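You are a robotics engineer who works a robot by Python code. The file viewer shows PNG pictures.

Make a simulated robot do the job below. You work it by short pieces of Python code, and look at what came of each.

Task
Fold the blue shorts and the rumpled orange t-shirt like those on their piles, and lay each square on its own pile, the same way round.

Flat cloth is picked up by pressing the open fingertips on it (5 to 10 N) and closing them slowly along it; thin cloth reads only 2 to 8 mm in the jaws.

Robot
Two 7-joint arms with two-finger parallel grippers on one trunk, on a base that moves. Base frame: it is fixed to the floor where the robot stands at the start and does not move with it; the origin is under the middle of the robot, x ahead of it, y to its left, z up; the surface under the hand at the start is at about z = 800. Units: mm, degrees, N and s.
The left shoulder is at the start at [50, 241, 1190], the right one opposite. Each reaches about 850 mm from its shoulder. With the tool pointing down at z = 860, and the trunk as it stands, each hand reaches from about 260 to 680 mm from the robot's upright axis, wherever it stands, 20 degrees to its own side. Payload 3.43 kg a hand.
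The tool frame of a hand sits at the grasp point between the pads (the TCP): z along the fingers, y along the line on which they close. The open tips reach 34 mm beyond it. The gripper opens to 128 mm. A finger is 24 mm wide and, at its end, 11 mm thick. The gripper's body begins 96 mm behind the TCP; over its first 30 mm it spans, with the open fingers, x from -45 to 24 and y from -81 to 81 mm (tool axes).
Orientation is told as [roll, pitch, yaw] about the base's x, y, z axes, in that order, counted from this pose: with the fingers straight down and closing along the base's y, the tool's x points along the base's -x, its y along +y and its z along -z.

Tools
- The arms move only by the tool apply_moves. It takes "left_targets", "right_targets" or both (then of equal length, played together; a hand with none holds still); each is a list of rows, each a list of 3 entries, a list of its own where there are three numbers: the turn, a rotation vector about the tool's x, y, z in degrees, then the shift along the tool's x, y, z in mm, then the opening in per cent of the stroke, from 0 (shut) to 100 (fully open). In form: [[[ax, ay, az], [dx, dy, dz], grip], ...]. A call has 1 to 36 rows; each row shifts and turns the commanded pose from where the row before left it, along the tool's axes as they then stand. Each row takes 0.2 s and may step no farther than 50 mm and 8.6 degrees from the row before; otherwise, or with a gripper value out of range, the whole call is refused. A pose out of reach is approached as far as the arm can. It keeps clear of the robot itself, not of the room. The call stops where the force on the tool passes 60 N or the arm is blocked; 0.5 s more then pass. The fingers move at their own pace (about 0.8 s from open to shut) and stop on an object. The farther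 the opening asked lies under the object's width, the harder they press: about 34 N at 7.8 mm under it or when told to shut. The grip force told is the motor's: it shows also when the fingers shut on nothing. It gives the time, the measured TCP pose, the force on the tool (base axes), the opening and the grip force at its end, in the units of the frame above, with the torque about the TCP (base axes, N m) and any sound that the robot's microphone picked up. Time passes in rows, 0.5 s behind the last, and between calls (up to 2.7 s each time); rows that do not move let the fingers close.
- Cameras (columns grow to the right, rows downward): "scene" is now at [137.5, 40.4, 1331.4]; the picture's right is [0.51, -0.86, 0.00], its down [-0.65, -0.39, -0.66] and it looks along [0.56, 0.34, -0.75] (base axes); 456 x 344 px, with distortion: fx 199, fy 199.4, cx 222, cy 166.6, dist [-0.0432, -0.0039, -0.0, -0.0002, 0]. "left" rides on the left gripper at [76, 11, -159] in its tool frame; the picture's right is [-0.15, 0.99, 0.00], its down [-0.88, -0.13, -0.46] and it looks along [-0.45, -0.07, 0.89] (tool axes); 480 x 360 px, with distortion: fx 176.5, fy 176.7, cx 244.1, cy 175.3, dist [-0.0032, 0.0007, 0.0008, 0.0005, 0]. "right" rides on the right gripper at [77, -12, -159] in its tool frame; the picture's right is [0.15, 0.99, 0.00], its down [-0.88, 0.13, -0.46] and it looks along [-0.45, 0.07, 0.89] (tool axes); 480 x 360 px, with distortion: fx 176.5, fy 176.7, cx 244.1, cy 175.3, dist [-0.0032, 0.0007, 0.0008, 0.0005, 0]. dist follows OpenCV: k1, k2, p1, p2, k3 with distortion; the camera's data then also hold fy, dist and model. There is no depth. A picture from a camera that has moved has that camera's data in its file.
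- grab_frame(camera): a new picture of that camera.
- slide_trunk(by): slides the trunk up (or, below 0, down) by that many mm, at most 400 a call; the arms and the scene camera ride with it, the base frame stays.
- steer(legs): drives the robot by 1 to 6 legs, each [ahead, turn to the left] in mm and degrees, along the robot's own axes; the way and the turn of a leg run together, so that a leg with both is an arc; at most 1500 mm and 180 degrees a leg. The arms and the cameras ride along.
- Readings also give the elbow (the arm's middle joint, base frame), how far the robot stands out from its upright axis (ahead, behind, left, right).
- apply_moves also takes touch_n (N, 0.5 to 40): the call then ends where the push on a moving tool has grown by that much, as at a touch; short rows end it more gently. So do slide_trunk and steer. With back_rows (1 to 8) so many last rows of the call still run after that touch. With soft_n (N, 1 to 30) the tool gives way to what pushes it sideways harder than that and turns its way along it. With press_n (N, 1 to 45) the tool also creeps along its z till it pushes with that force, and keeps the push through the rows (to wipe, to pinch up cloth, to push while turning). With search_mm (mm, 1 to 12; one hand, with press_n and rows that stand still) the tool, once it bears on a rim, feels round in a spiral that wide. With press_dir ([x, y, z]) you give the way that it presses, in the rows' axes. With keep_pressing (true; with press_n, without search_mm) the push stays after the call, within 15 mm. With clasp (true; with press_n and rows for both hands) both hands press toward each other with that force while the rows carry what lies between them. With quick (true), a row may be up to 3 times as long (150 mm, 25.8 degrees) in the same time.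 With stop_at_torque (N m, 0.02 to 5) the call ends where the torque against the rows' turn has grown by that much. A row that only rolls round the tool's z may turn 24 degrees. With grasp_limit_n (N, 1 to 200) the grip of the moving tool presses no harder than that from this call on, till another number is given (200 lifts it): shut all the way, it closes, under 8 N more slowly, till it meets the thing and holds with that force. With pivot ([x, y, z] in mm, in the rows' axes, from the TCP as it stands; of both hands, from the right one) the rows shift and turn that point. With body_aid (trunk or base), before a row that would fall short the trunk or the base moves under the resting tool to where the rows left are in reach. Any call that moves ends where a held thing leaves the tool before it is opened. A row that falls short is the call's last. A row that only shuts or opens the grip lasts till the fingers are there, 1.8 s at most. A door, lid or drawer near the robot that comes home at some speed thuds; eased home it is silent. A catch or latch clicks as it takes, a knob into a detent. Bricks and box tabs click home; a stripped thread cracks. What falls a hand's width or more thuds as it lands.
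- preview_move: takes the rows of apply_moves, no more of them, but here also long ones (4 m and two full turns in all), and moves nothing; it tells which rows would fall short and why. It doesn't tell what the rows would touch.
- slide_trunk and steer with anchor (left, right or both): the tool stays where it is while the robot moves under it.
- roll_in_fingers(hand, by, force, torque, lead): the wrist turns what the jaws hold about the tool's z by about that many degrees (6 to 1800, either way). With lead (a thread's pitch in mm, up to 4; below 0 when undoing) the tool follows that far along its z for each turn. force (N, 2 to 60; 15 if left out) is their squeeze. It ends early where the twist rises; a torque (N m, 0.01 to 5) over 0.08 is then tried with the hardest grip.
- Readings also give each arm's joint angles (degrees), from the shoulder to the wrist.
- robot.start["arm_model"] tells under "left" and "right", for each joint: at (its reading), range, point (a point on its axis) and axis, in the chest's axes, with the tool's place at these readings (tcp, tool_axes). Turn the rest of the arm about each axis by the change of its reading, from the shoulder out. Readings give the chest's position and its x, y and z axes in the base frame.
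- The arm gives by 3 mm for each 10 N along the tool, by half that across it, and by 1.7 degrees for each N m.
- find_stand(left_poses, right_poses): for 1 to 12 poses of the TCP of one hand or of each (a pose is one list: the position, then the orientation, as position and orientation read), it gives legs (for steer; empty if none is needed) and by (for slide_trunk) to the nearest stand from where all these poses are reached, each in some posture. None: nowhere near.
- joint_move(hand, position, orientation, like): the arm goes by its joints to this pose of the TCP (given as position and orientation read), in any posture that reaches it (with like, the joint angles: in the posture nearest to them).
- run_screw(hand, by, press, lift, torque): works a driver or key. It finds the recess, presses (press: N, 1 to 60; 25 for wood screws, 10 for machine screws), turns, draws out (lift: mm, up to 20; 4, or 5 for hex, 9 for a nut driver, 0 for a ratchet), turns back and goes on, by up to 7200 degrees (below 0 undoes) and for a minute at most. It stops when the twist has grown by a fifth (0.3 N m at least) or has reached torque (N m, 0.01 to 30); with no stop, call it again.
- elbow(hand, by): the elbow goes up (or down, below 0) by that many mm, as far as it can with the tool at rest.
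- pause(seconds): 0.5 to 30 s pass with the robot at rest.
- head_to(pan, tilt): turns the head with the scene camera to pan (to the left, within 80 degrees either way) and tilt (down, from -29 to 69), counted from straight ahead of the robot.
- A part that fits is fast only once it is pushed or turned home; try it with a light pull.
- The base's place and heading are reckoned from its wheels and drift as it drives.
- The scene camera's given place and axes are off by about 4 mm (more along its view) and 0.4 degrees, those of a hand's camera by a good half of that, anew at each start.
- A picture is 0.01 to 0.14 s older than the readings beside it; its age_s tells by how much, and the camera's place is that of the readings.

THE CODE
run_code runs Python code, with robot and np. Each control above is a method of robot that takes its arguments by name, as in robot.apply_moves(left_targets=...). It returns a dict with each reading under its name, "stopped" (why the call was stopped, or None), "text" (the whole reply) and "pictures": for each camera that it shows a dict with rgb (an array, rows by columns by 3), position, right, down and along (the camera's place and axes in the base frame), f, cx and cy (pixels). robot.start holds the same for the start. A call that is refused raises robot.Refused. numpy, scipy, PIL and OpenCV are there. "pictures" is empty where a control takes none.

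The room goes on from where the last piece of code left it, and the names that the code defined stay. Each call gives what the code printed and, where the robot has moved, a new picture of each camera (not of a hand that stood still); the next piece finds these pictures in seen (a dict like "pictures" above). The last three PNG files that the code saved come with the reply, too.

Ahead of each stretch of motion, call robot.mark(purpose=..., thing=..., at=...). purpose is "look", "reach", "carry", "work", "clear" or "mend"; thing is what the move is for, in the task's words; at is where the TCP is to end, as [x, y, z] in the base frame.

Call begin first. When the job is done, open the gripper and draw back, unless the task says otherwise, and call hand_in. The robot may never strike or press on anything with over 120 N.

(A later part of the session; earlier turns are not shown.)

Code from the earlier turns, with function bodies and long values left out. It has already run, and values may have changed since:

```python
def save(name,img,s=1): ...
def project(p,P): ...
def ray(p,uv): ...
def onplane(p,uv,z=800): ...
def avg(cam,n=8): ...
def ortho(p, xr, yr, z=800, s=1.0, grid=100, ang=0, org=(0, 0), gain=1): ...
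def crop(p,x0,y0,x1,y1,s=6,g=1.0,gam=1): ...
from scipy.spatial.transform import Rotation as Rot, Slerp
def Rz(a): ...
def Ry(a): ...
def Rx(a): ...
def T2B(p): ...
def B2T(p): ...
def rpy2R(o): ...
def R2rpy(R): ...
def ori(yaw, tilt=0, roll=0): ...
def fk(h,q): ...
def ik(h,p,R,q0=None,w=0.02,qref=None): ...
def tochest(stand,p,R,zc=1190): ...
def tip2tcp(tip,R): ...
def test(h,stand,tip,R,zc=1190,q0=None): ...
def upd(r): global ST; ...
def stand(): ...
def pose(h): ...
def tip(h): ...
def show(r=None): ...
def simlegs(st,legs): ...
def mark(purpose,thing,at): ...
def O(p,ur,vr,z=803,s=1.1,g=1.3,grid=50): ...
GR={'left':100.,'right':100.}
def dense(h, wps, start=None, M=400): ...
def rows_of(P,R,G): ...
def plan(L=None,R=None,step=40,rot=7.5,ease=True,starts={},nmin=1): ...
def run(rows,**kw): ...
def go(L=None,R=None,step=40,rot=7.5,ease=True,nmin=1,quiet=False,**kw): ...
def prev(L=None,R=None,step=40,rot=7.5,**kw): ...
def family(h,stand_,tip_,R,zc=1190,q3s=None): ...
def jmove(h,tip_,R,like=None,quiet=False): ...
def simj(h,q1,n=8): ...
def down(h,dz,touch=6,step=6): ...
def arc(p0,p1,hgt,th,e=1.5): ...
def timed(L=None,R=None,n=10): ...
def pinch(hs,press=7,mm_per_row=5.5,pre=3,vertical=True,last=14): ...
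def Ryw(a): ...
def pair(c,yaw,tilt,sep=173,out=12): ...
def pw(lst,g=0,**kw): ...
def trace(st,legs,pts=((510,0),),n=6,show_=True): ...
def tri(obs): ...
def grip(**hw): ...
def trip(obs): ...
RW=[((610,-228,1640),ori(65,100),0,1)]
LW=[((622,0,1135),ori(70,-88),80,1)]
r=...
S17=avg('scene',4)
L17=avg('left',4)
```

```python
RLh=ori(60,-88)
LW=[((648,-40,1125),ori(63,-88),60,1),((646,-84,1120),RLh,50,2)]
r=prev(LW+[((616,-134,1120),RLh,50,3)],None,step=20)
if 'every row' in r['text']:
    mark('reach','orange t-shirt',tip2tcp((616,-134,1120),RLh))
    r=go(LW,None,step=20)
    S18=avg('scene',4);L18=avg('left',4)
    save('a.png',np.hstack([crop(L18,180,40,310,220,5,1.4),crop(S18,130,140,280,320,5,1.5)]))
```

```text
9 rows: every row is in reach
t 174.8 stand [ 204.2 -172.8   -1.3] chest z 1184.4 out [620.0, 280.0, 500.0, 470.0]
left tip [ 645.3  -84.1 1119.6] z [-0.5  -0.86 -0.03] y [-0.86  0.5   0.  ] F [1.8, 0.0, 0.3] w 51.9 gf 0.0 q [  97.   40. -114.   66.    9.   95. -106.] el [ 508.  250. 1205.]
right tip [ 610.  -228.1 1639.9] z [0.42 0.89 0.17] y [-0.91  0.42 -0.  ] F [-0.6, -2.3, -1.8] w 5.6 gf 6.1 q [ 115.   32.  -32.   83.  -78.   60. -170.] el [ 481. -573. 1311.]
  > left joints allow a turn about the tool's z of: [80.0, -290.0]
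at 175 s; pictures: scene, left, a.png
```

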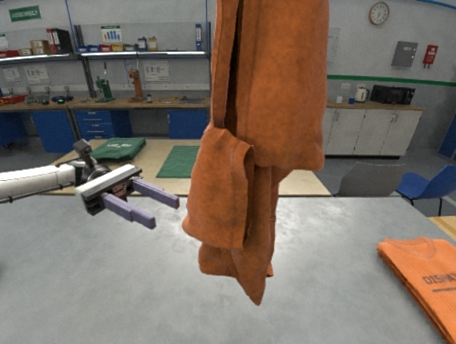

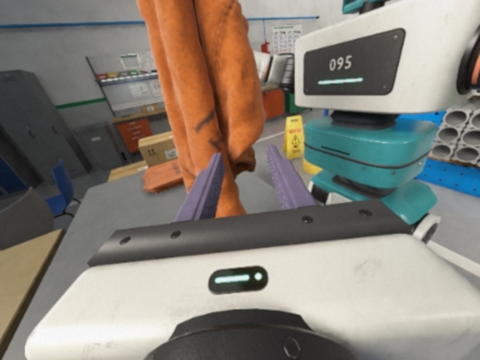

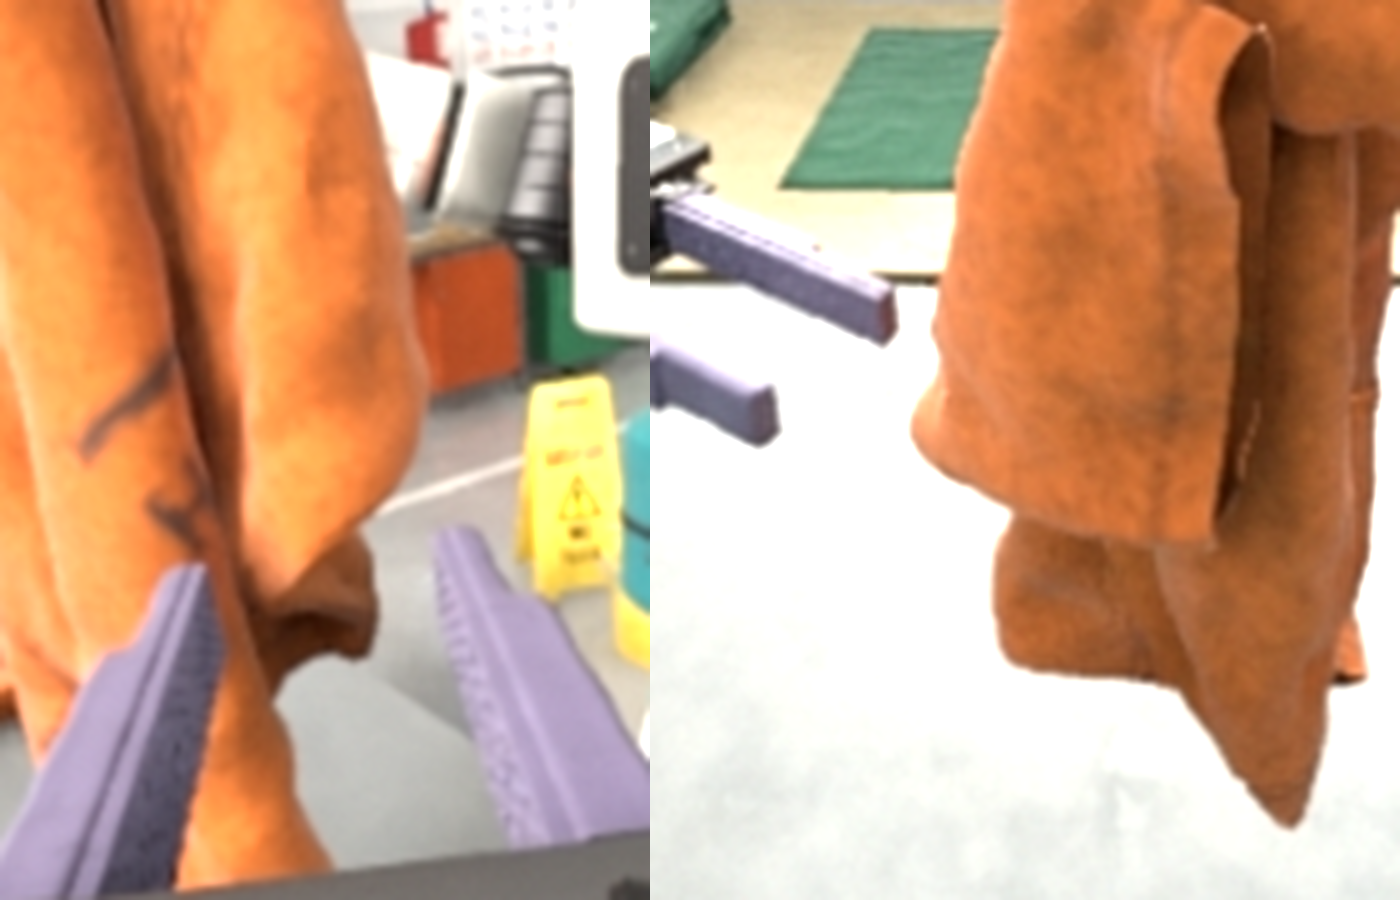

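```python
X,e=trip([(S18,(183,227)),(L18,(232.4,158))]);print(X,e)
d=RLh[:,2]; tgt=X+28*np.array([d[0],d[1],0])+[0,0,9]+np.array([-4,2,0]); print(tgt)
r=go([(tgt,RLh,48)],None,step=16,quiet=True)
r=grip(left=0);show(r)
S18=avg('scene',3);L18=avg('left',3)
save('a.png',np.hstack([crop(L18,180,40,310,220,5,1.4),crop(S18,130,140,280,320,5,1.5)]))
```

```text
[ 639.1 -113.9 1105.7] [8.2 8.2]
[ 621.10852842 -136.13393965 1114.7       ]
t 178.8 stand [ 204.2 -172.8   -1.3] chest z 1185.0 out [600.0, 280.0, 500.0, 470.0]
left tip [ 621.6 -136.3 1114.2] z [-0.5  -0.86 -0.03] y [-0.86  0.5   0.  ] F [3.5, -0.9, 0.4] w 3.1 gf 34.2 q [  97.   40. -114.   76.   10.   85. -107.] el [ 511.  247. 1209.]
right tip [ 610.  -228.2 1639.9] z [0.41 0.89 0.17] y [-0.91  0.42 -0.  ] F [-0.7, -2.5, -2.0] w 5.6 gf 6.3 q [ 114.   32.  -32.   83.  -78.   60. -170.] el [ 481. -573. 1312.]
  > left joints allow a turn about the tool's z of: [110.0, -290.0]
at 180 s; pictures: scene, left, a.png
```

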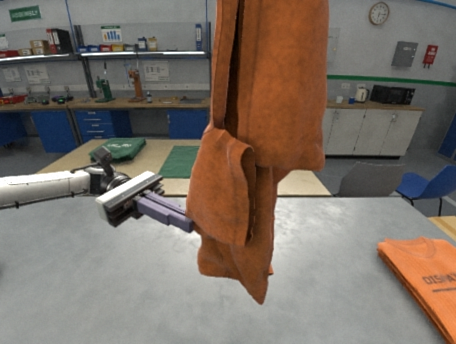

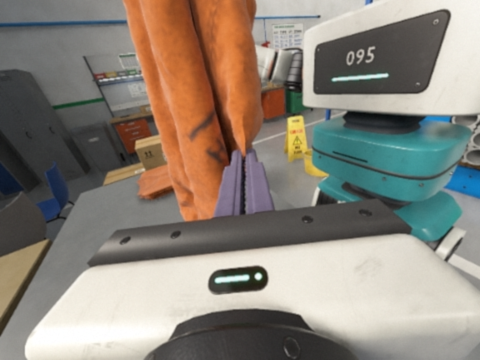

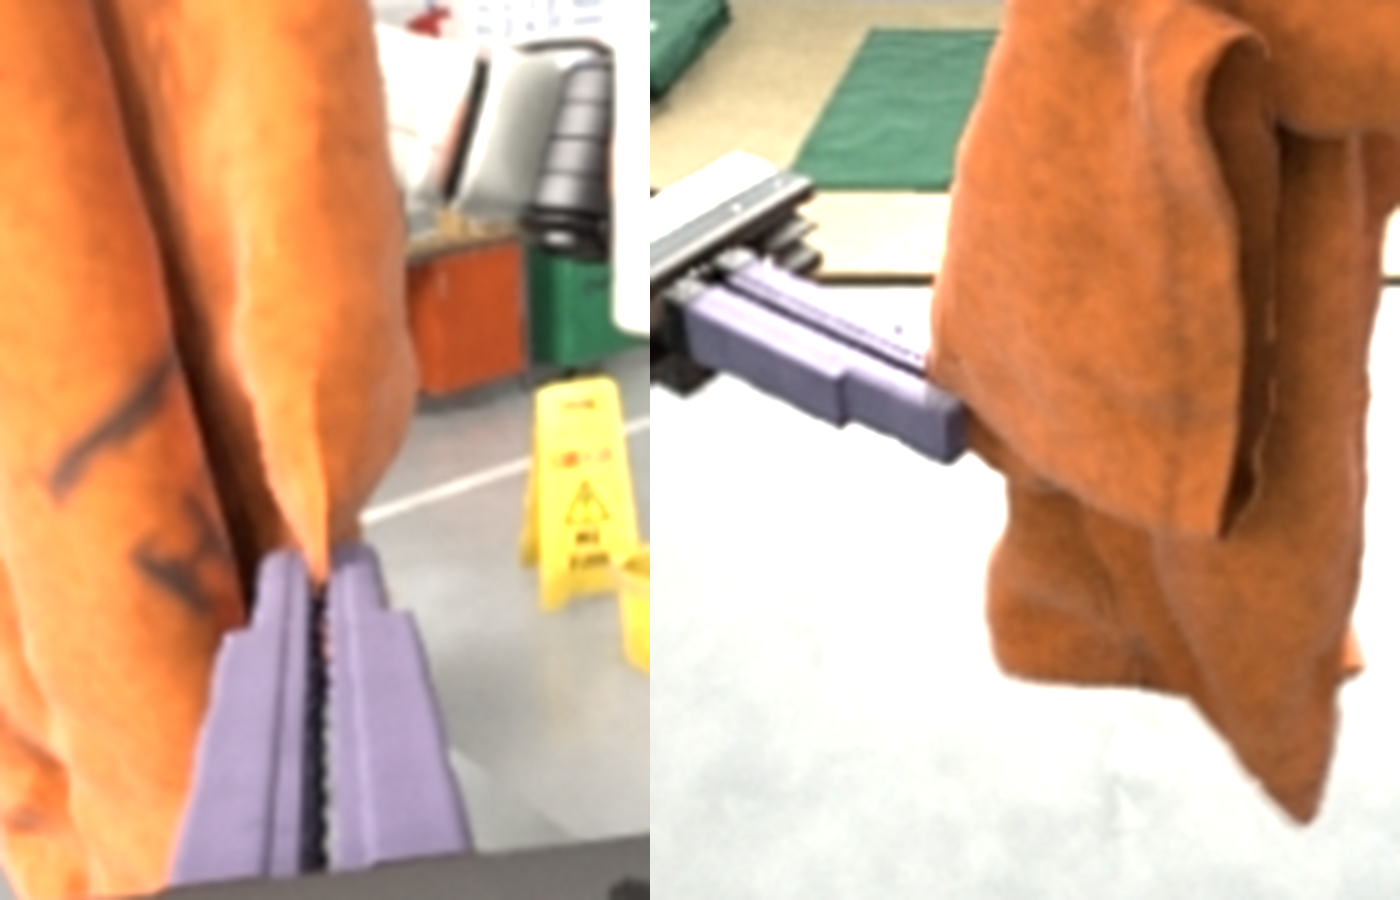

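```python
PL=tip('left');PR=tip('right');RL0=pose('left')[1];RR0=pose('right')[1]
def slerp(A,B,t): return Slerp([0,1],Rot.from_matrix(np.array([A,B])))(t).as_matrix()
RL1=Ryw(62)@ori(90,-32);RR1=ori(22,72)
LW=[];RW=[]
for t in (.25,.5,.75,1):
    a=np.radians(80*(1-t)); d=534-25*min(1,2*t); c=(PL+PR)/2*(1-t)+np.array([700,-185,1455])*t
    e=np.array([0,np.cos(a),-np.sin(a)])*d/2
    LW.append((c+e,slerp(RL0,RL1,t),0,t));RW.append((c-e,slerp(RR0,RR1,t),0,t))
r=prev(LW,RW,step=30,rot=6)
LAY=lambda hw:([((1035,-185+hw,1410),Ryw(85)@ori(90,-12),0),((780,-185+hw,1130),Ryw(55)@ori(90,-22),0),((470,-185+hw,830),Ryw(15)@ori(90,-32),0)],
     [((1035,-185-hw,1410),ori(12,85),0),((780,-185-hw,1130),ori(20,52),0),((470,-185-hw,830),ori(28,12),0)])
a,b=LAY(258)
r2=prev(LW+[w+(t,) for w,t in zip(a,(2,3,4))],RW+[w+(t,) for w,t in zip(b,(2,3,4))],step=45)
if 'every row' in r['text']:
    mark('work','orange t-shirt',(470,73,860))
    r=go(LW,RW,step=30,rot=6)
    upd(robot.pause(seconds=1.5))
    S19=avg('scene',4);save('a.png',S19['rgb'],3)
```

```text
18 rows: every row is in reach
40 rows: right hand would fall short: row 18, 19, 32, 33, 34 (row 18: joint 7 at its end (1 is at the shoulder); short by 32.0 mm and 2.0 degrees; the last pose is in reach with the trunk moved by -250.0 mm; with body_aid the robot looks for a place from which the rows are in reach)
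t 184.1 stand [ 204.2 -172.7   -1.3] chest z 1184.5 out [510.0, 280.0, 560.0, 560.0]
left tip [ 697.6   70.3 1456. ] z [ 0.75 -0.53 -0.39] y [-0.47 -0.   -0.89] F [-0.9, -1.7, -2.2] w 3.1 gf 34.1 q [152.  61. -95.  87. -61.  72. -69.] el [ 343.  329. 1331.]
right tip [ 699.9 -439.2 1454.4] z [ 0.88  0.36 -0.31] y [-0.38  0.93  0.  ] F [-1.1, 0.3, -1.0] w 5.4 gf 5.7 q [ 115.   57.  -45.   98.  -93.   86. -157.] el [ 400. -668. 1274.]
  > left joints allow a turn about the tool's z of: [100.0, -240.0]
  > right joints allow a turn about the tool's z of: [330.0, -10.0]
at 187 s; pictures: scene, right, left, a.png
```

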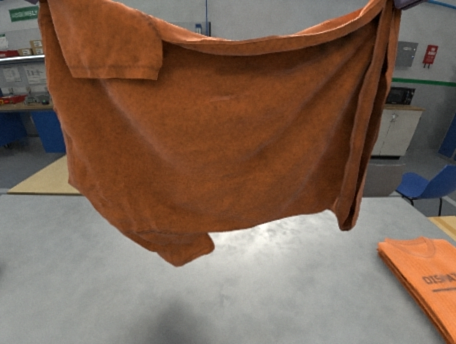

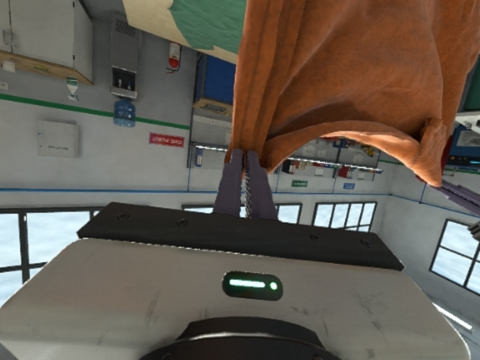

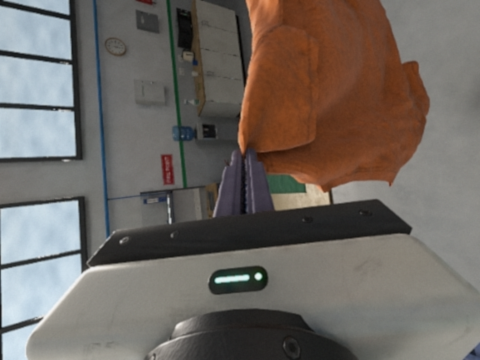

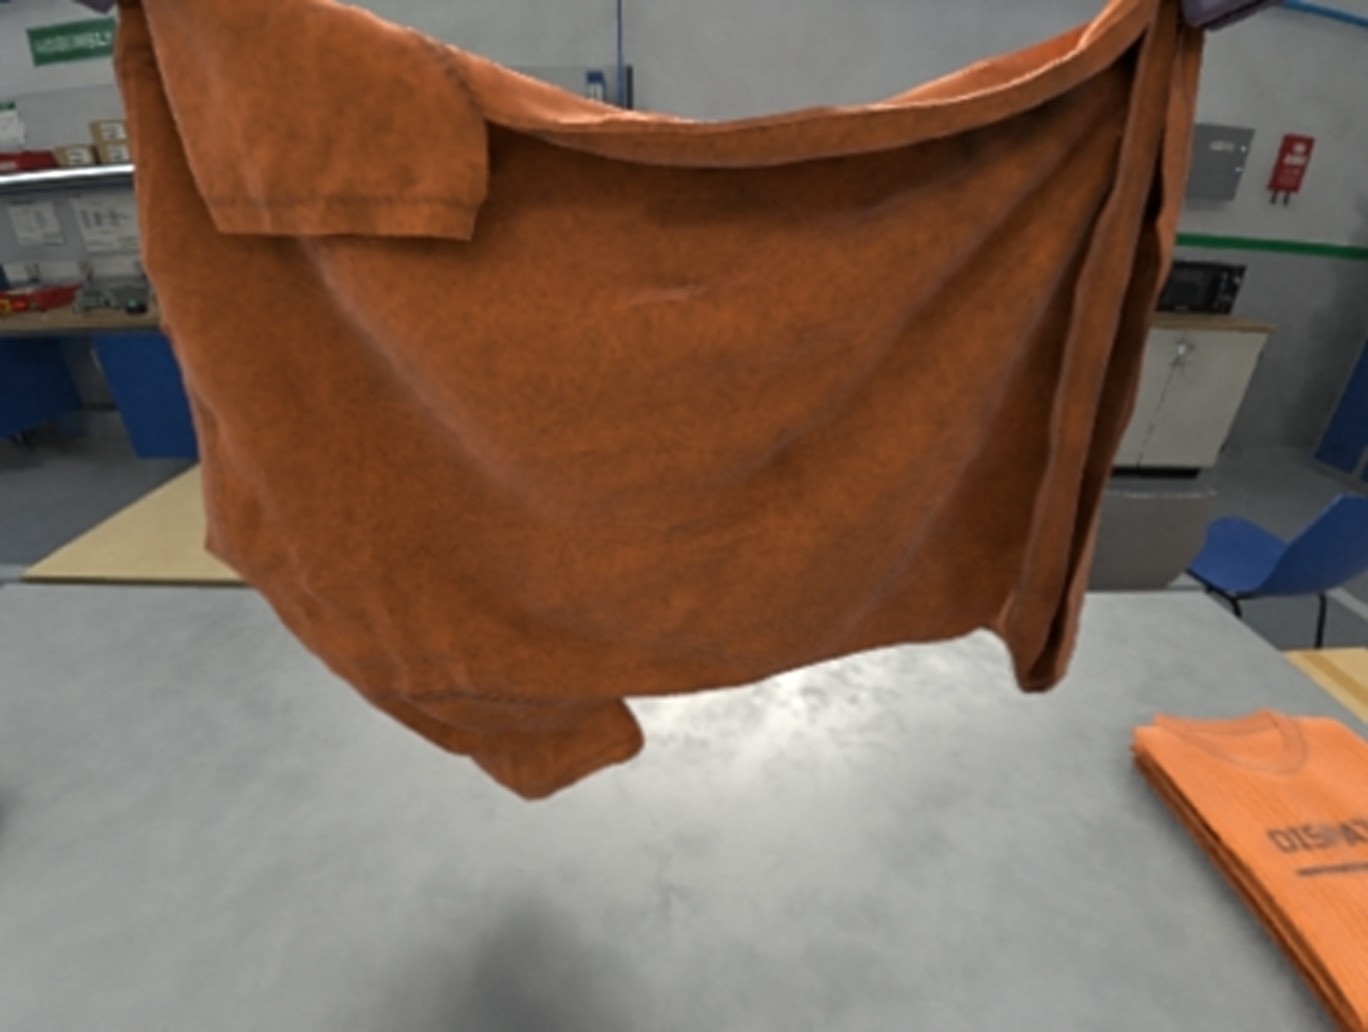

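```python
r=go([((740,84,1450),Ryw(66)@ori(90,-28),0)],[((740,-452,1450),ori(20,72),0)],step=12)
upd(robot.pause(seconds=1.0))
S19=avg('scene',4);save('a.png',S19['rgb'],3)
def LAY(hw,vc=-184,y1=8,t1=76,y3=10,t3=12,o3=0):
    return ([((1020,vc+hw,1400),Ryw(82)@ori(90,-12),0,1),((760,vc+hw,1120),Ryw(52)@ori(90,-22),0,2),((470,vc+hw,830),Ryw(15)@ori(90,-32),0,3)],
     [((1020,vc-hw,1400),ori(y1,t1),0,1),((760,vc-hw,1120),ori((y1+y3)/2,(t1+t3)/2+5,o3/2),0,2),((470,vc-hw,830),ori(y3,t3,o3),0,3)])
for kw in ({},dict(y1=0,t1=82,y3=0,t3=10,o3=20),dict(y1=0,t1=85,y3=-10,t3=0,o3=25)):
    print(kw,end=' ');prev(*LAY(268,**kw),step=45)
```

```text
t 188.1 stand [ 204.2 -172.8   -1.3] chest z 1184.5 out [550.0, 280.0, 560.0, 560.0]
left tip [ 739.9   84.  1449.7] z [ 0.81 -0.47 -0.36] y [-0.41 -0.   -0.91] F [-0.8, -1.4, 1.2] w 3.1 gf 34.2 q [148.  61. -96.  87. -67.  66. -71.] el [ 353.  328. 1327.]
right tip [ 739.7 -451.7 1449.8] z [ 0.9   0.32 -0.31] y [-0.34  0.94 -0.  ] F [-0.9, -0.9, -1.9] w 5.4 gf 5.1 q [ 113.   55.  -47.   94.  -97.   83. -160.] el [ 411. -662. 1272.]
  > left joints allow a turn about the tool's z of: [100.0, -250.0]
  > right joints allow a turn about the tool's z of: [330.0, -10.0]
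{} 25 rows: right hand would fall short: row 6, 20, 21, 22, 23, 24, 25 (row 6: joint 7 at its end (1 is at the shoulder); short by 39.0 mm and 2.0 degrees; the last pose is in reach with the trunk moved by -250.0 mm; with body_aid the robot looks for a place from which the rows are in reach)
{'y1': 0, 't1': 82, 'y3': 0, 't3': 10, 'o3': 20} 25 rows: every row is in reach
{'y1': 0, 't1': 85, 'y3': -10, 't3': 0, 'o3': 25} 25 rows: every row is in reach
at 191 s; pictures: scene, right, left, a.png
```

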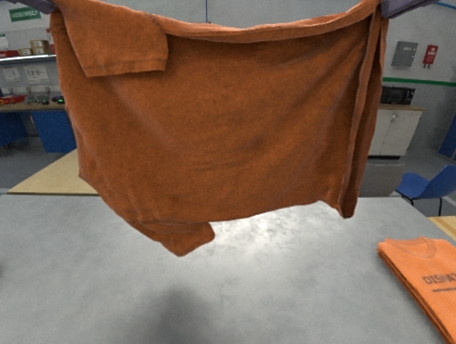

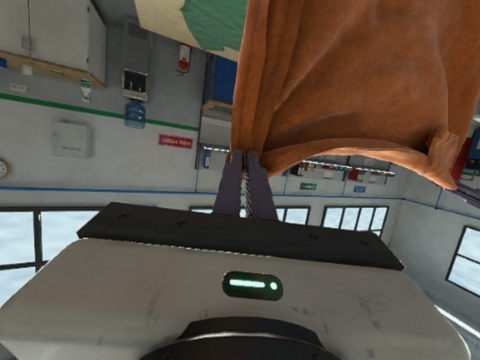

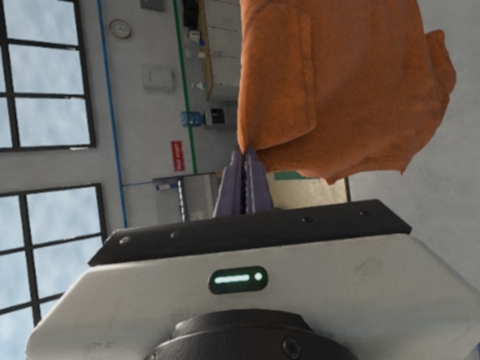

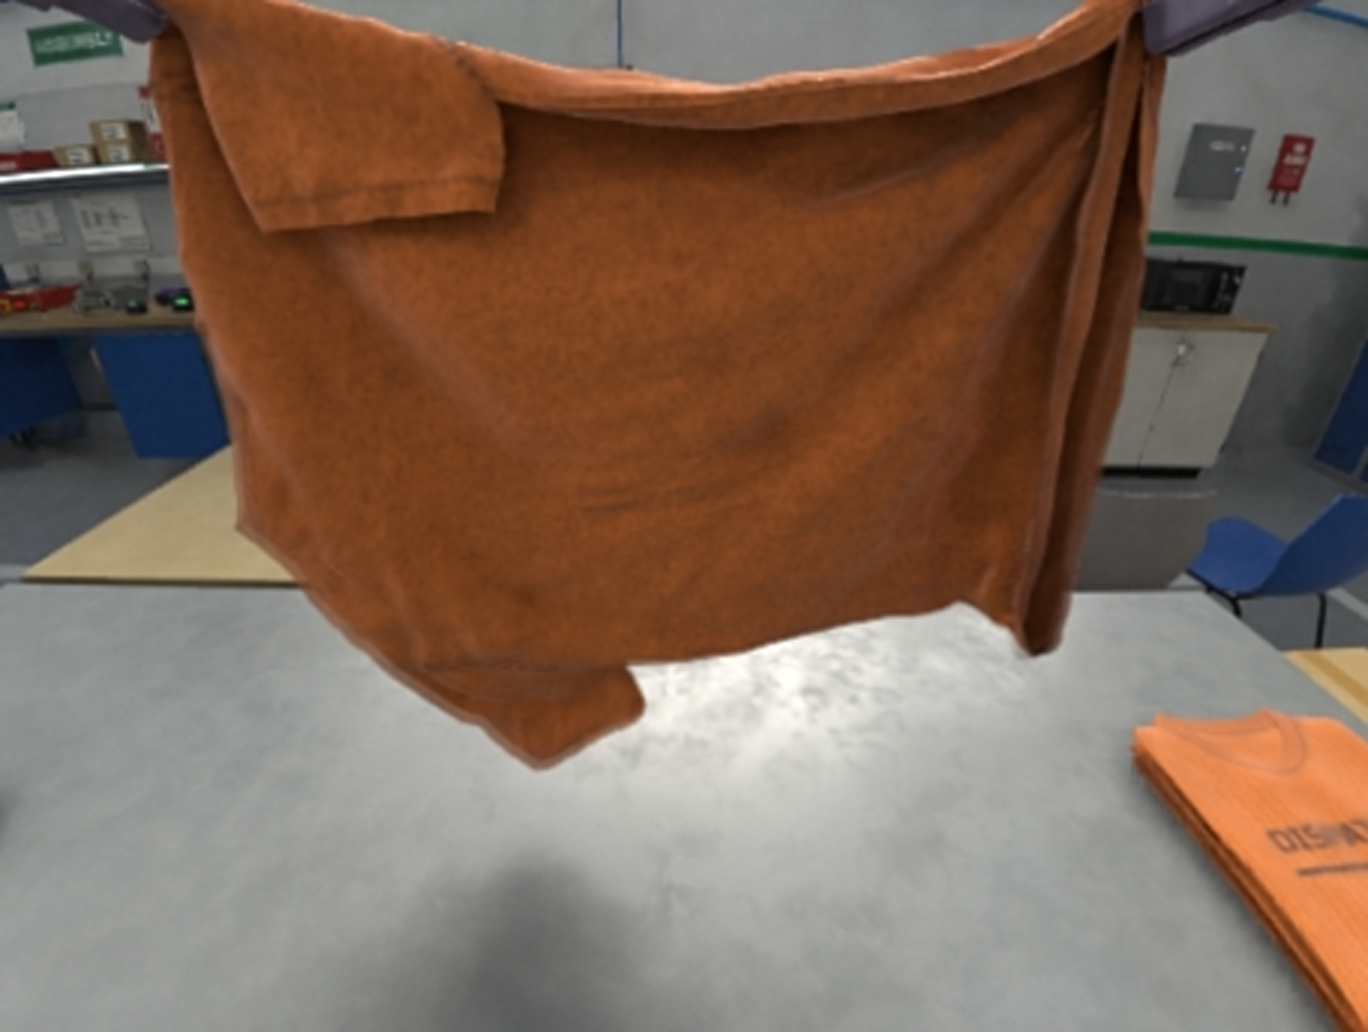

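```python
def LAY(hw=272,y1=0,t1=86,y2=0,y3=0,t3=0,o3=30):
    vs=(-215,-190,-150)
    return ([((1045,vs[0]+hw,1390),Ryw(84)@ori(90,-12),0,1),((745,vs[1]+hw,1100),Ryw(50)@ori(90,-22),0,2),((440,vs[2]+hw,826),Ryw(12)@ori(90,-32),0,3)],
     [((1045,vs[0]-hw,1390),ori(y1,t1),0,1),((745,vs[1]-hw,1100),ori(y2,45,o3/2),0,2),((440,vs[2]-hw,826),ori(y3,t3,o3),0,3)])
for kw in (dict(y1=10,y2=12,y3=12),dict(y1=5,y2=8,y3=5),dict(y1=0,y2=5,y3=0),dict(y1=0,y2=0,y3=-12)):
    print(kw,end=' ');prev(*LAY(**kw),step=45)
```

```text
{'y1': 10, 'y2': 12, 'y3': 12} 27 rows: right hand would fall short: row 5, 6, 7, 25, 26 (row 5: joint 7 at its end (1 is at the shoulder); short by 28.0 mm and 1.0 degrees; another posture of the arm reaches the last pose; with body_aid the robot looks for a place from which the rows are in reach)
{'y1': 5, 'y2': 8, 'y3': 5} 27 rows: right hand would fall short: row 6 (row 6: joint 7 at its end (1 is at the shoulder); short by 28.0 mm and 2.0 degrees; another posture of the arm reaches the last pose; with body_aid the robot looks for a place from which the rows are in reach)
{'y1': 0, 'y2': 5, 'y3': 0} 27 rows: every row is in reach
{'y1': 0, 'y2': 0, 'y3': -12} 27 rows: every row is in reach
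at 191 s; pictures: scene
```

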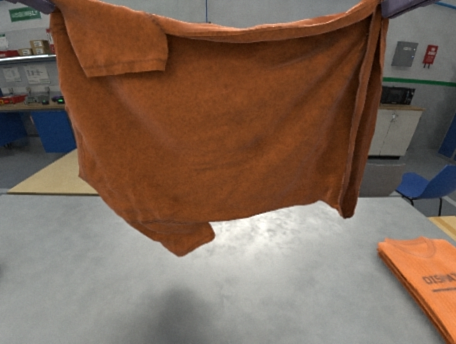

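```python
a,b=LAY(y1=0,y2=5,y3=0)
r=go(a,b,step=42)
r=upd(robot.head_to(pan=0,tilt=56))
S20=avg('scene',8)
save('a.png',O(S20,(330,1170),(-800,450),s=1.1,z=803,g=1.3))
```

```text
t 197.1 stand [ 204.2 -172.8   -1.3] chest z 1185.2 out [300.0, 280.0, 560.0, 610.0]
left tip [438.9 124.6 826.6] z [ 0.18 -0.53 -0.83] y [-0.98  0.   -0.21] F [2.8, -0.1, 1.3] w 3.1 gf 34.2 q [ 111.  128. -134.  134.  -87.   64.  -88.] el [ 102.  327. 1108.]
right tip [ 438.4 -424.3  826.5] z [-0.    0.5  -0.87] y [0.   0.87 0.5 ] F [0.8, -1.5, -0.7] w 5.4 gf 4.9 q [  56.   97.  -88.  135.  -81.   48. -155.] el [ 227. -723. 1195.]
  > left joints allow a turn about the tool's z of: [80.0, -260.0]
  > right joints allow a turn about the tool's z of: [320.0, -10.0]
at 199 s; pictures: scene, right, left, a.png
```

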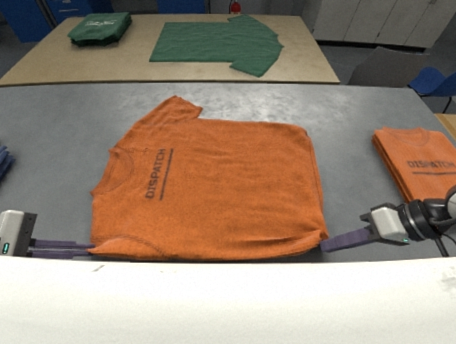

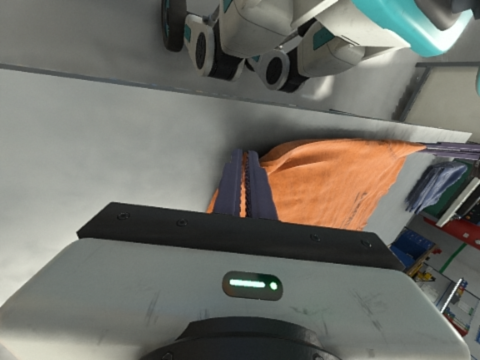

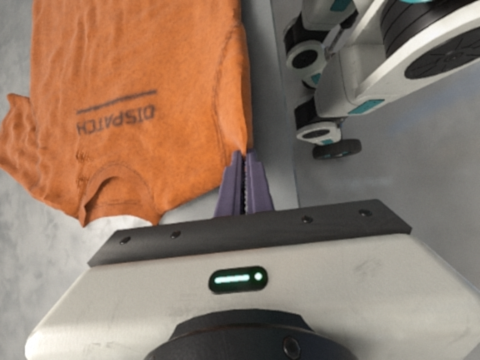

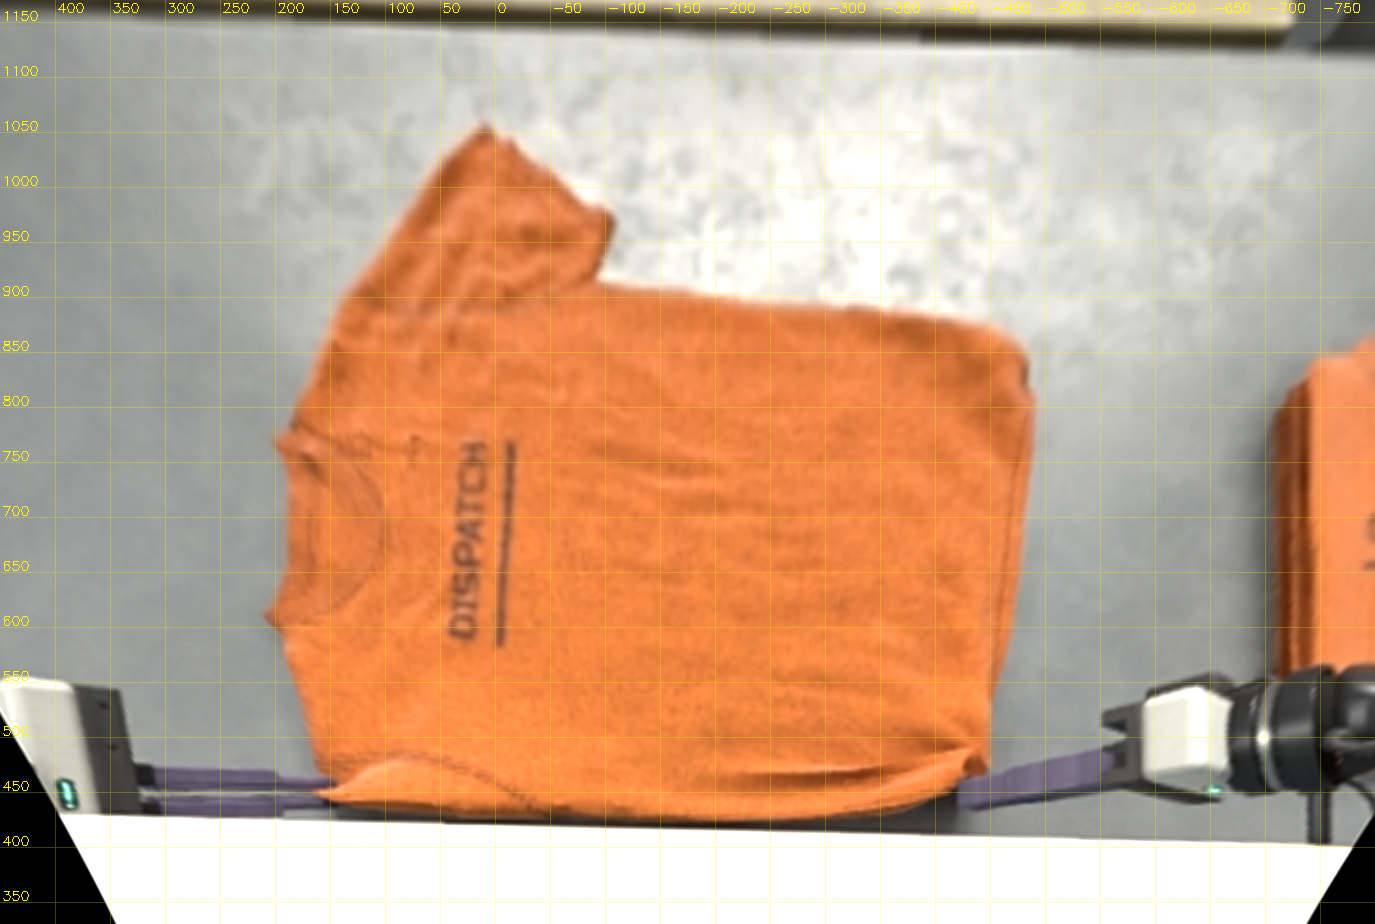

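```python
RLc=pose('left')[1];RRc=pose('right')[1]
mark('clear','orange t-shirt',(520,-440,940))
LW=[((438,125,822),RLc,30,1),((438,128,824),RLc,40,2),((434,160,862),RLc,45,4),((480,170,905),Ryw(4)@ori(88,-14),50,7),((530,160,915),ori(86.4,-6),50,10)]
RW=[((438,-425,824),RRc,30,1),((438,-428,827),RRc,36,2),((436,-465,865),RRc,45,4),((470,-470,905),ori(-25,0,18),50,7),((500,-445,915),ori(-50,-4,6),50,10)]
RW+=[((505,-438,912),ori(-93.6,-6),50,16)];LW+=[((540,158,912),ori(86.4,-6),50,16)]
rows=timed(LW,RW,19)
tx=robot.preview_move(**rows)['text'];print(tx)
if 'every row' in tx:
    r=run(rows);show(r)
    S21=avg('scene',10);L21=avg('left',6);R21=avg('right',6)
    save('a.png',O(S21,(330,1170),(-800,450),s=1.1,z=803,g=1.3))
    save('b.png',np.hstack([O(L21,(370,920),(-80,260),s=2,z=803,g=1.3),O(R21,(370,920),(-540,-200),s=2,z=803,g=1.3)]))
```

```text
every row is in reach
t 203.1 stand [ 204.2 -172.8   -1.3] chest z 1186.2 out [400.0, 280.0, 610.0, 600.0]
left tip [540.2 158.3 911.9] z [-0.01 -0.1  -0.99] y [-1.    0.06  0.  ] F [1.0, 0.1, 0.7] w 48.1 gf 0.0 q [ 108.   85. -110.  127.  -85.   84.  -51.] el [ 309.  376. 1194.]
right tip [ 505.2 -437.9  912. ] z [ 0.01  0.11 -0.99] y [ 1.   -0.06  0.  ] F [0.2, -0.6, 0.0] w 49.6 gf 0.0 q [ 69.  76. -68. 137. -90.  89. -28.] el [ 329. -711. 1160.]
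  > left joints allow a turn about the tool's z of: [120.0, -220.0]
  > right joints allow a turn about the tool's z of: [200.0, -140.0]
at 203 s; pictures: scene, right, left, a.png, b.png
```

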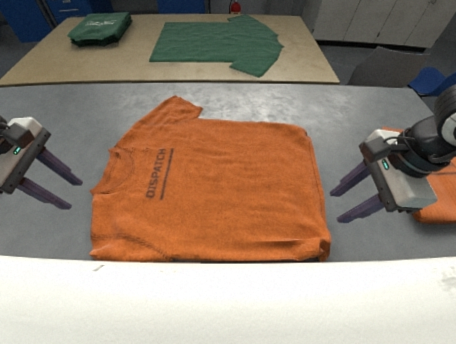

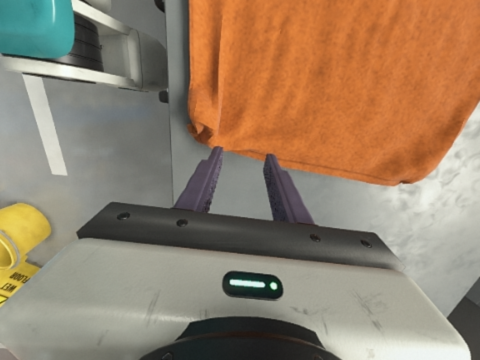

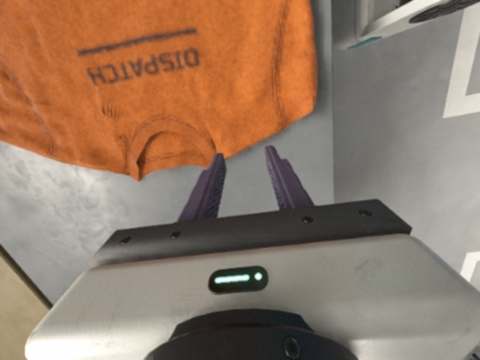

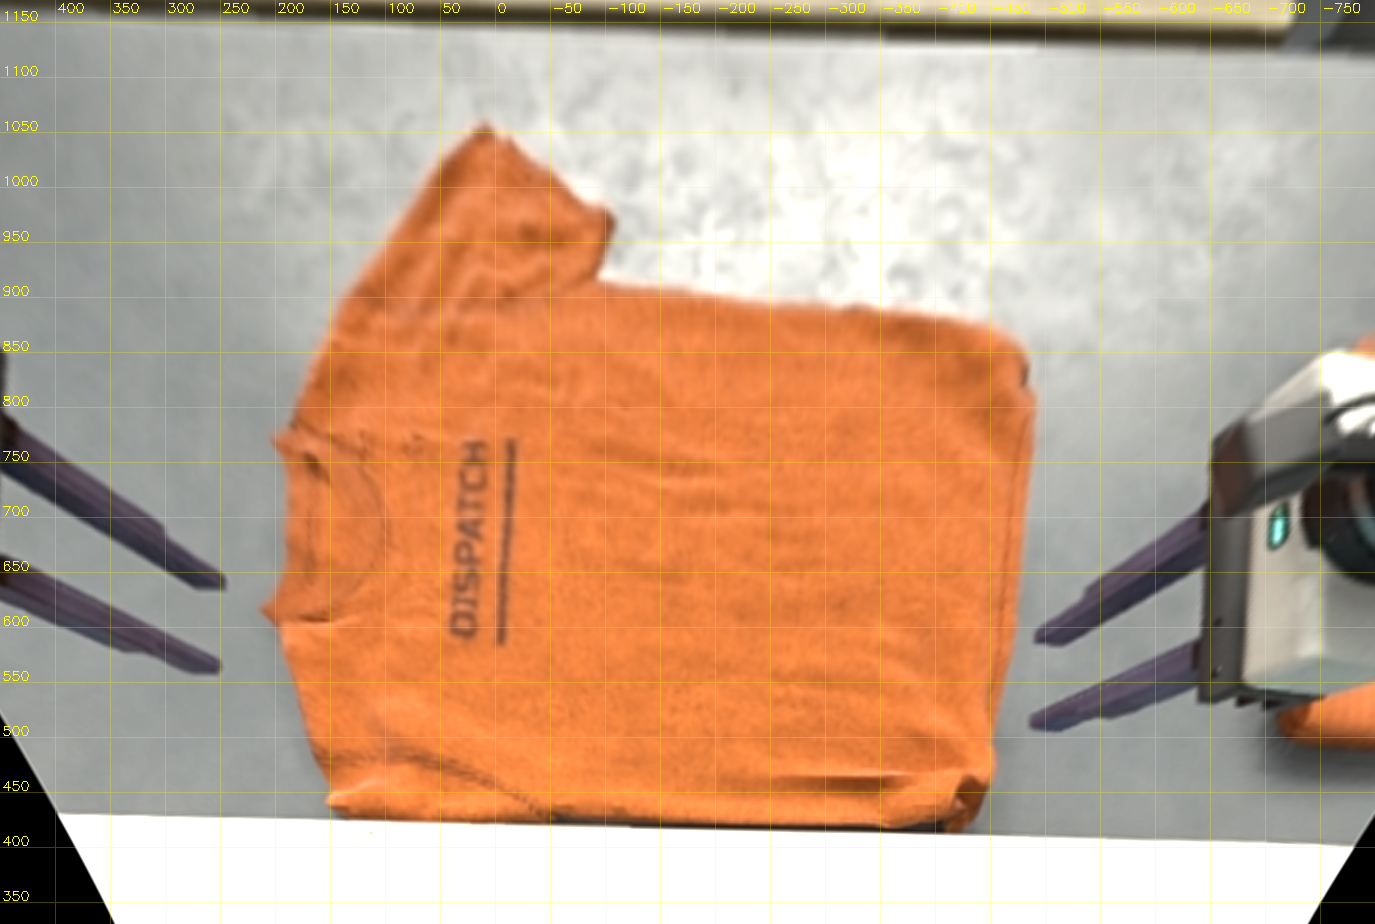

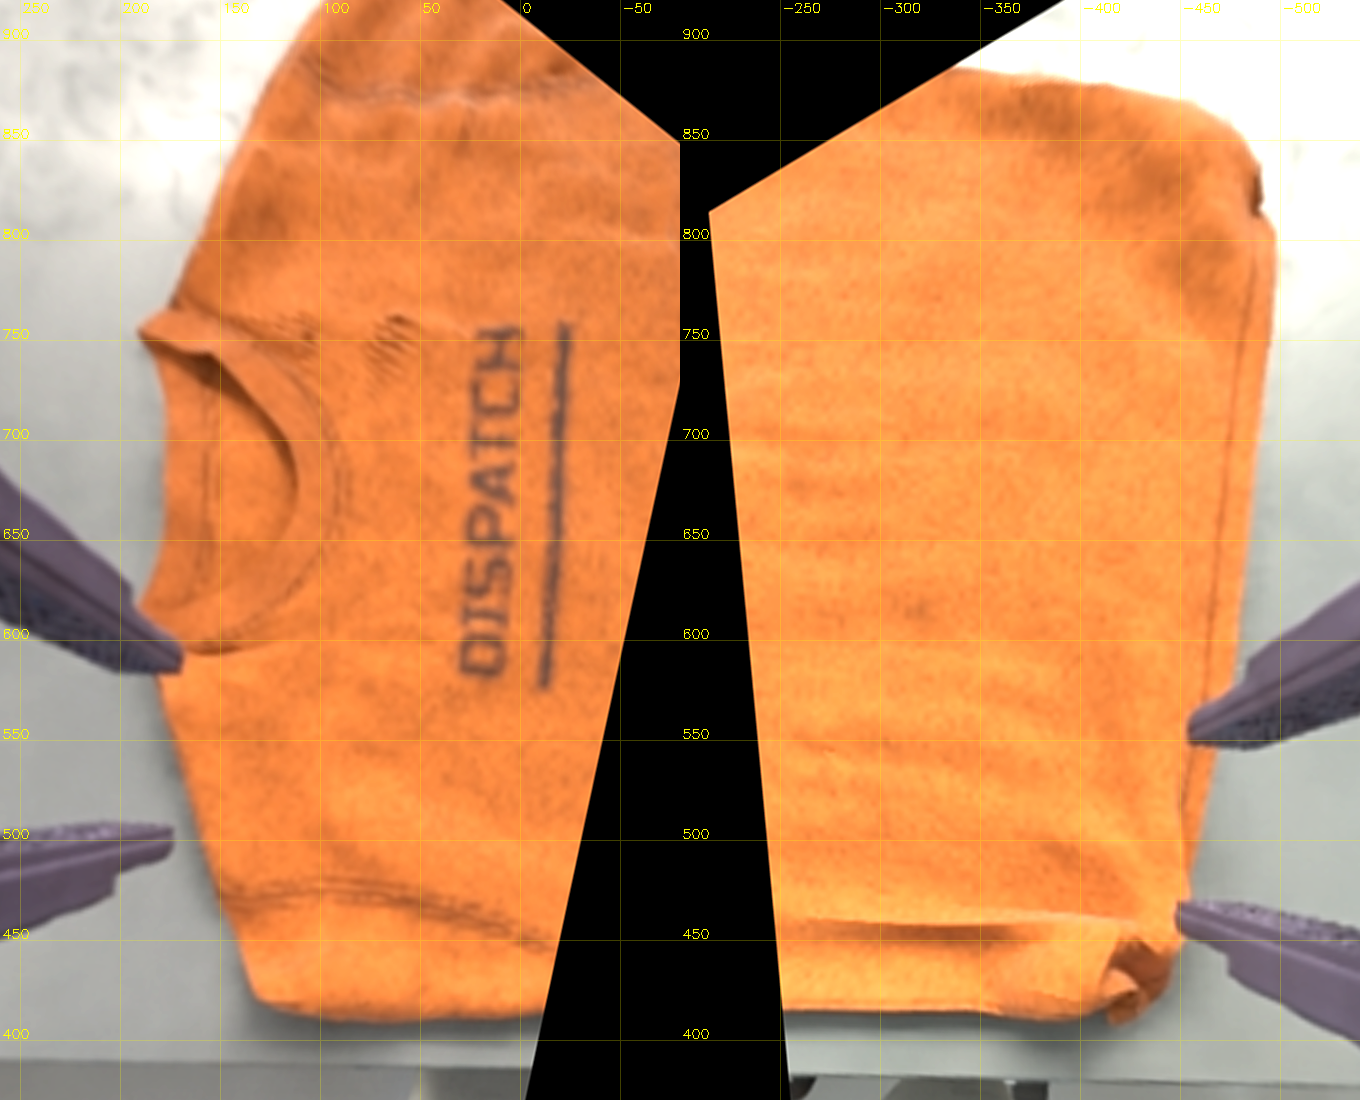

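```python
RLg=ori(86.6,-5);RRg=ori(-93.4,-5)
PL=np.array([543,146,810.]);PR=np.array([508,-437,810.])
mark('reach','orange t-shirt',tip2tcp(PL-[0,0,6],RLg))
r=go([(PL+[0,1,35],RLg,70,1),(PL,RLg,70,1.7)],[(PR+[0,0,35],RRg,70,1),(PR,RRg,70,1.7)],step=25,quiet=True)
mark('work','orange t-shirt',tip2tcp(PL-[0,0,6],RLg))
def pinch(hs,press=8,mm_per_row=5.5,pre=4,last=16):
    if isinstance(hs,str): hs=[hs]
    n=max(1,int(np.floor((min(GR[h] for h in hs)*1.28-last)/mm_per_row))); kw={}
    for h in hs:
        gs=[GR[h]]*pre+list(np.linspace(GR[h],last/1.28,n+1)[1:])+[0]
        kw[h+'_targets']=[[[0,0,0],[0,0,0],float(g)] for g in gs]
    kw['press_dir']=[float(x) for x in pose(hs[0])[1].T@np.array([0,0,-1.])]
    r=upd(robot.apply_moves(press_n=press,**kw))
    for h in hs: GR[h]=0
    show(r); return r
r=pinch(['left','right'],press=8,pre=4)
save('a.png',np.vstack([crop(avg(c,3),100,30,400,230,3.5,1.4) for c in('left','right')]))
```

```text
t 212.9 stand [ 204.2 -172.8   -1.3] chest z 1189.2 out [400.0, 280.0, 610.0, 590.0]
left tip [545.2 146.1 803. ] z [ 0.01 -0.09 -1.  ] y [-1.    0.06 -0.01] F [1.5, -1.7, 8.0] w 7.0 gf 3.8 q [  93.   78. -118.  123. -100.   65.  -46.] el [ 346.  367. 1184.]
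right tip [ 508.1 -436.5  803.6] z [ 0.01  0.09 -1.  ] y [ 1.   -0.06  0.  ] F [-0.8, 0.1, 7.9] w 6.3 gf 5.2 q [  55.   72.  -78.  131. -110.   77.  -28.] el [ 338. -704. 1126.]
  > left joints allow a turn about the tool's z of: [120.0, -210.0]
  > right joints allow a turn about the tool's z of: [200.0, -140.0]
at 213 s; pictures: scene, right, left, a.png
```

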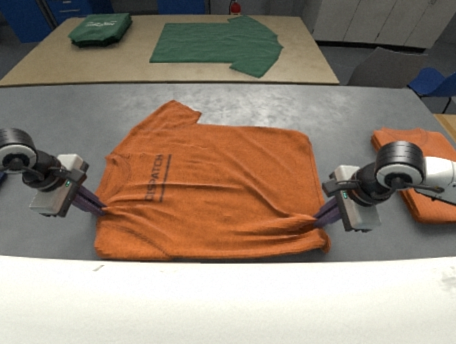

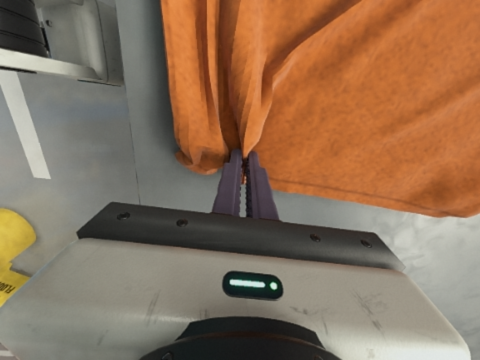

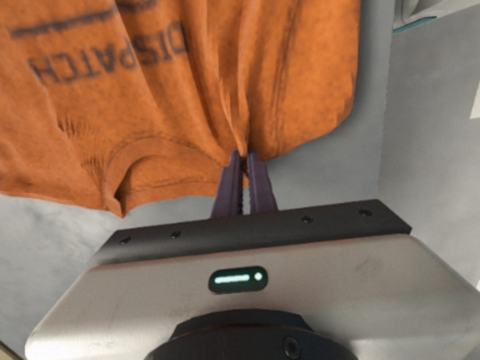

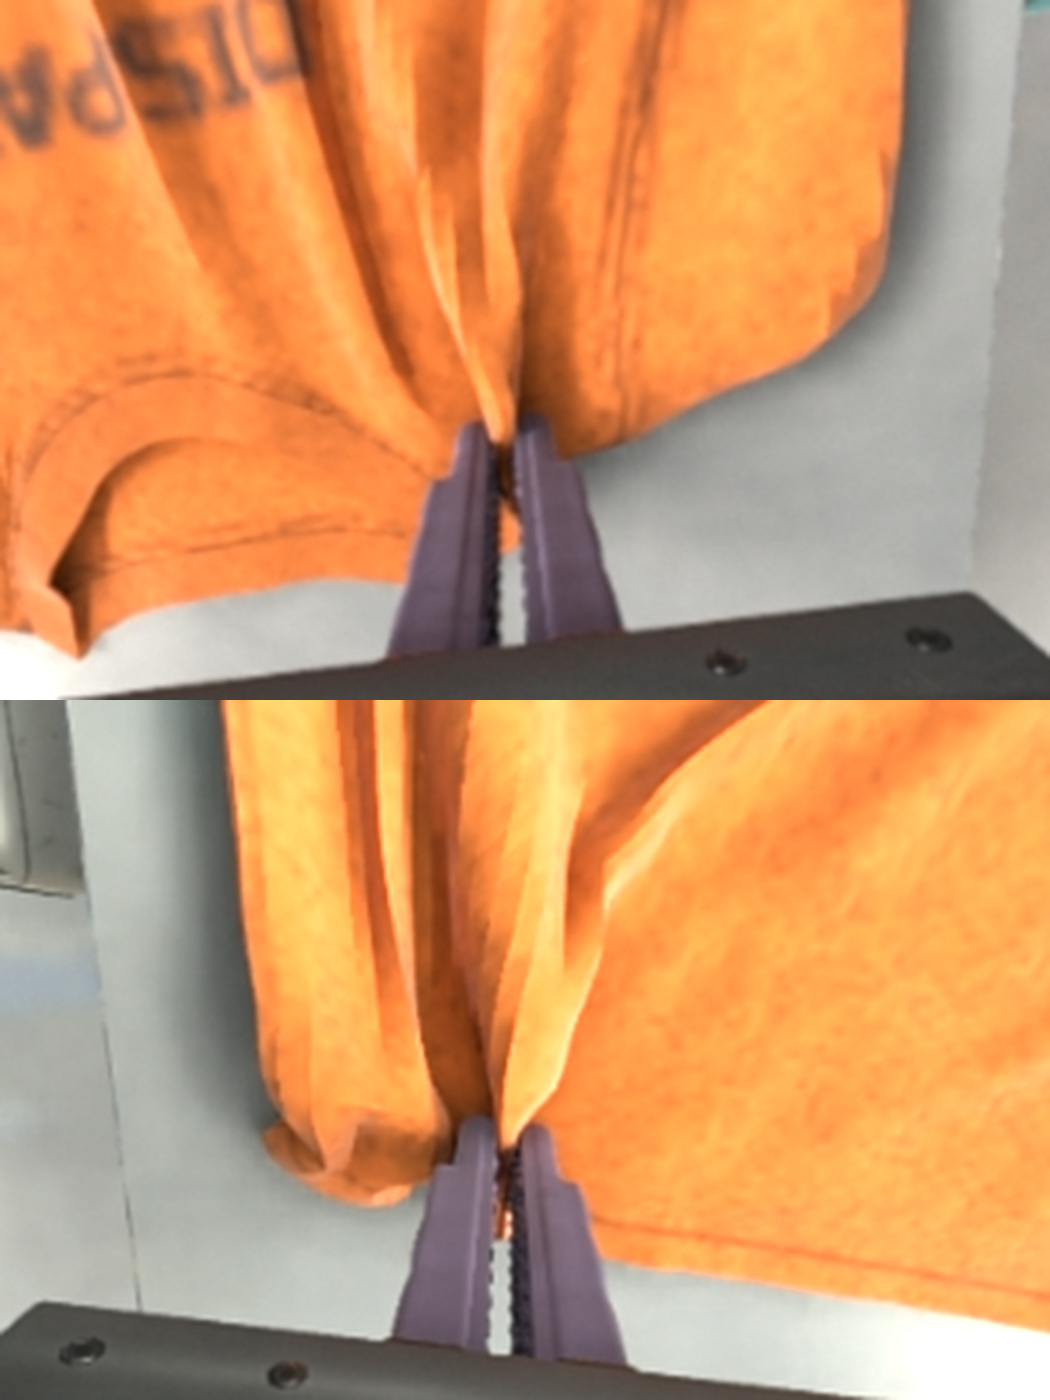

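```python
def tw(lst,sep=585):
    L=[];R=[]
    for (c,yaw,tilt,out,t) in lst:
        a,b=pair(c,yaw,tilt,sep=sep,out=out); L.append((a[0],a[1],0,t));R.append((b[0],b[1],0,t))
    return L,R
UP=[((532,-145,870),-3.4,0,6,.6),((560,-145,1100),-2,5,12,2.6),((545,-145,1335),0,12,18,4.6)]
ZZ=[((545,-145,1300),0,12,18,5),((815,-145,1040),0,25,15,8),((570,-145,818),0,38,25,11),((510,-145,830),0,30,28,12)]
r=prev(*tw(UP),step=35); r2=prev(*tw(UP+ZZ),step=45)
if 'every row' in r['text']:
    mark('work','orange t-shirt',(545,147,850))
    r=go(*tw(UP),step=32)
    upd(robot.pause(seconds=1.0))
    L22=avg('left',3);R22=avg('right',3);S22=avg('scene',3)
    save('a.png',S22['rgb'],3)
```

```text
17 rows: every row is in reach
32 rows: every row is in reach
t 217.0 stand [ 204.2 -172.8   -1.3] chest z 1184.9 out [390.0, 280.0, 560.0, 540.0]
left tip [ 547.5  146.8 1330.9] z [ 0.19 -0.3  -0.93] y [-0.98 -0.   -0.2 ] F [1.0, 0.6, -1.4] w 3.7 gf 34.3 q [ 168.   56. -119.   81.  -42.  115.  -56.] el [ 309.  317. 1365.]
right tip [ 547.2 -437.  1331.6] z [ 0.19  0.3  -0.93] y [ 0.98 -0.    0.2 ] F [-1.3, -0.1, -1.8] w 4.1 gf 34.0 q [150.  53. -92.  84. -46. 115. -43.] el [ 345. -651. 1358.]
  > left joints allow a turn about the tool's z of: [110.0, -220.0]
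  > right joints allow a turn about the tool's z of: [220.0, -130.0]
at 219 s; pictures: scene, right, left, a.png
```

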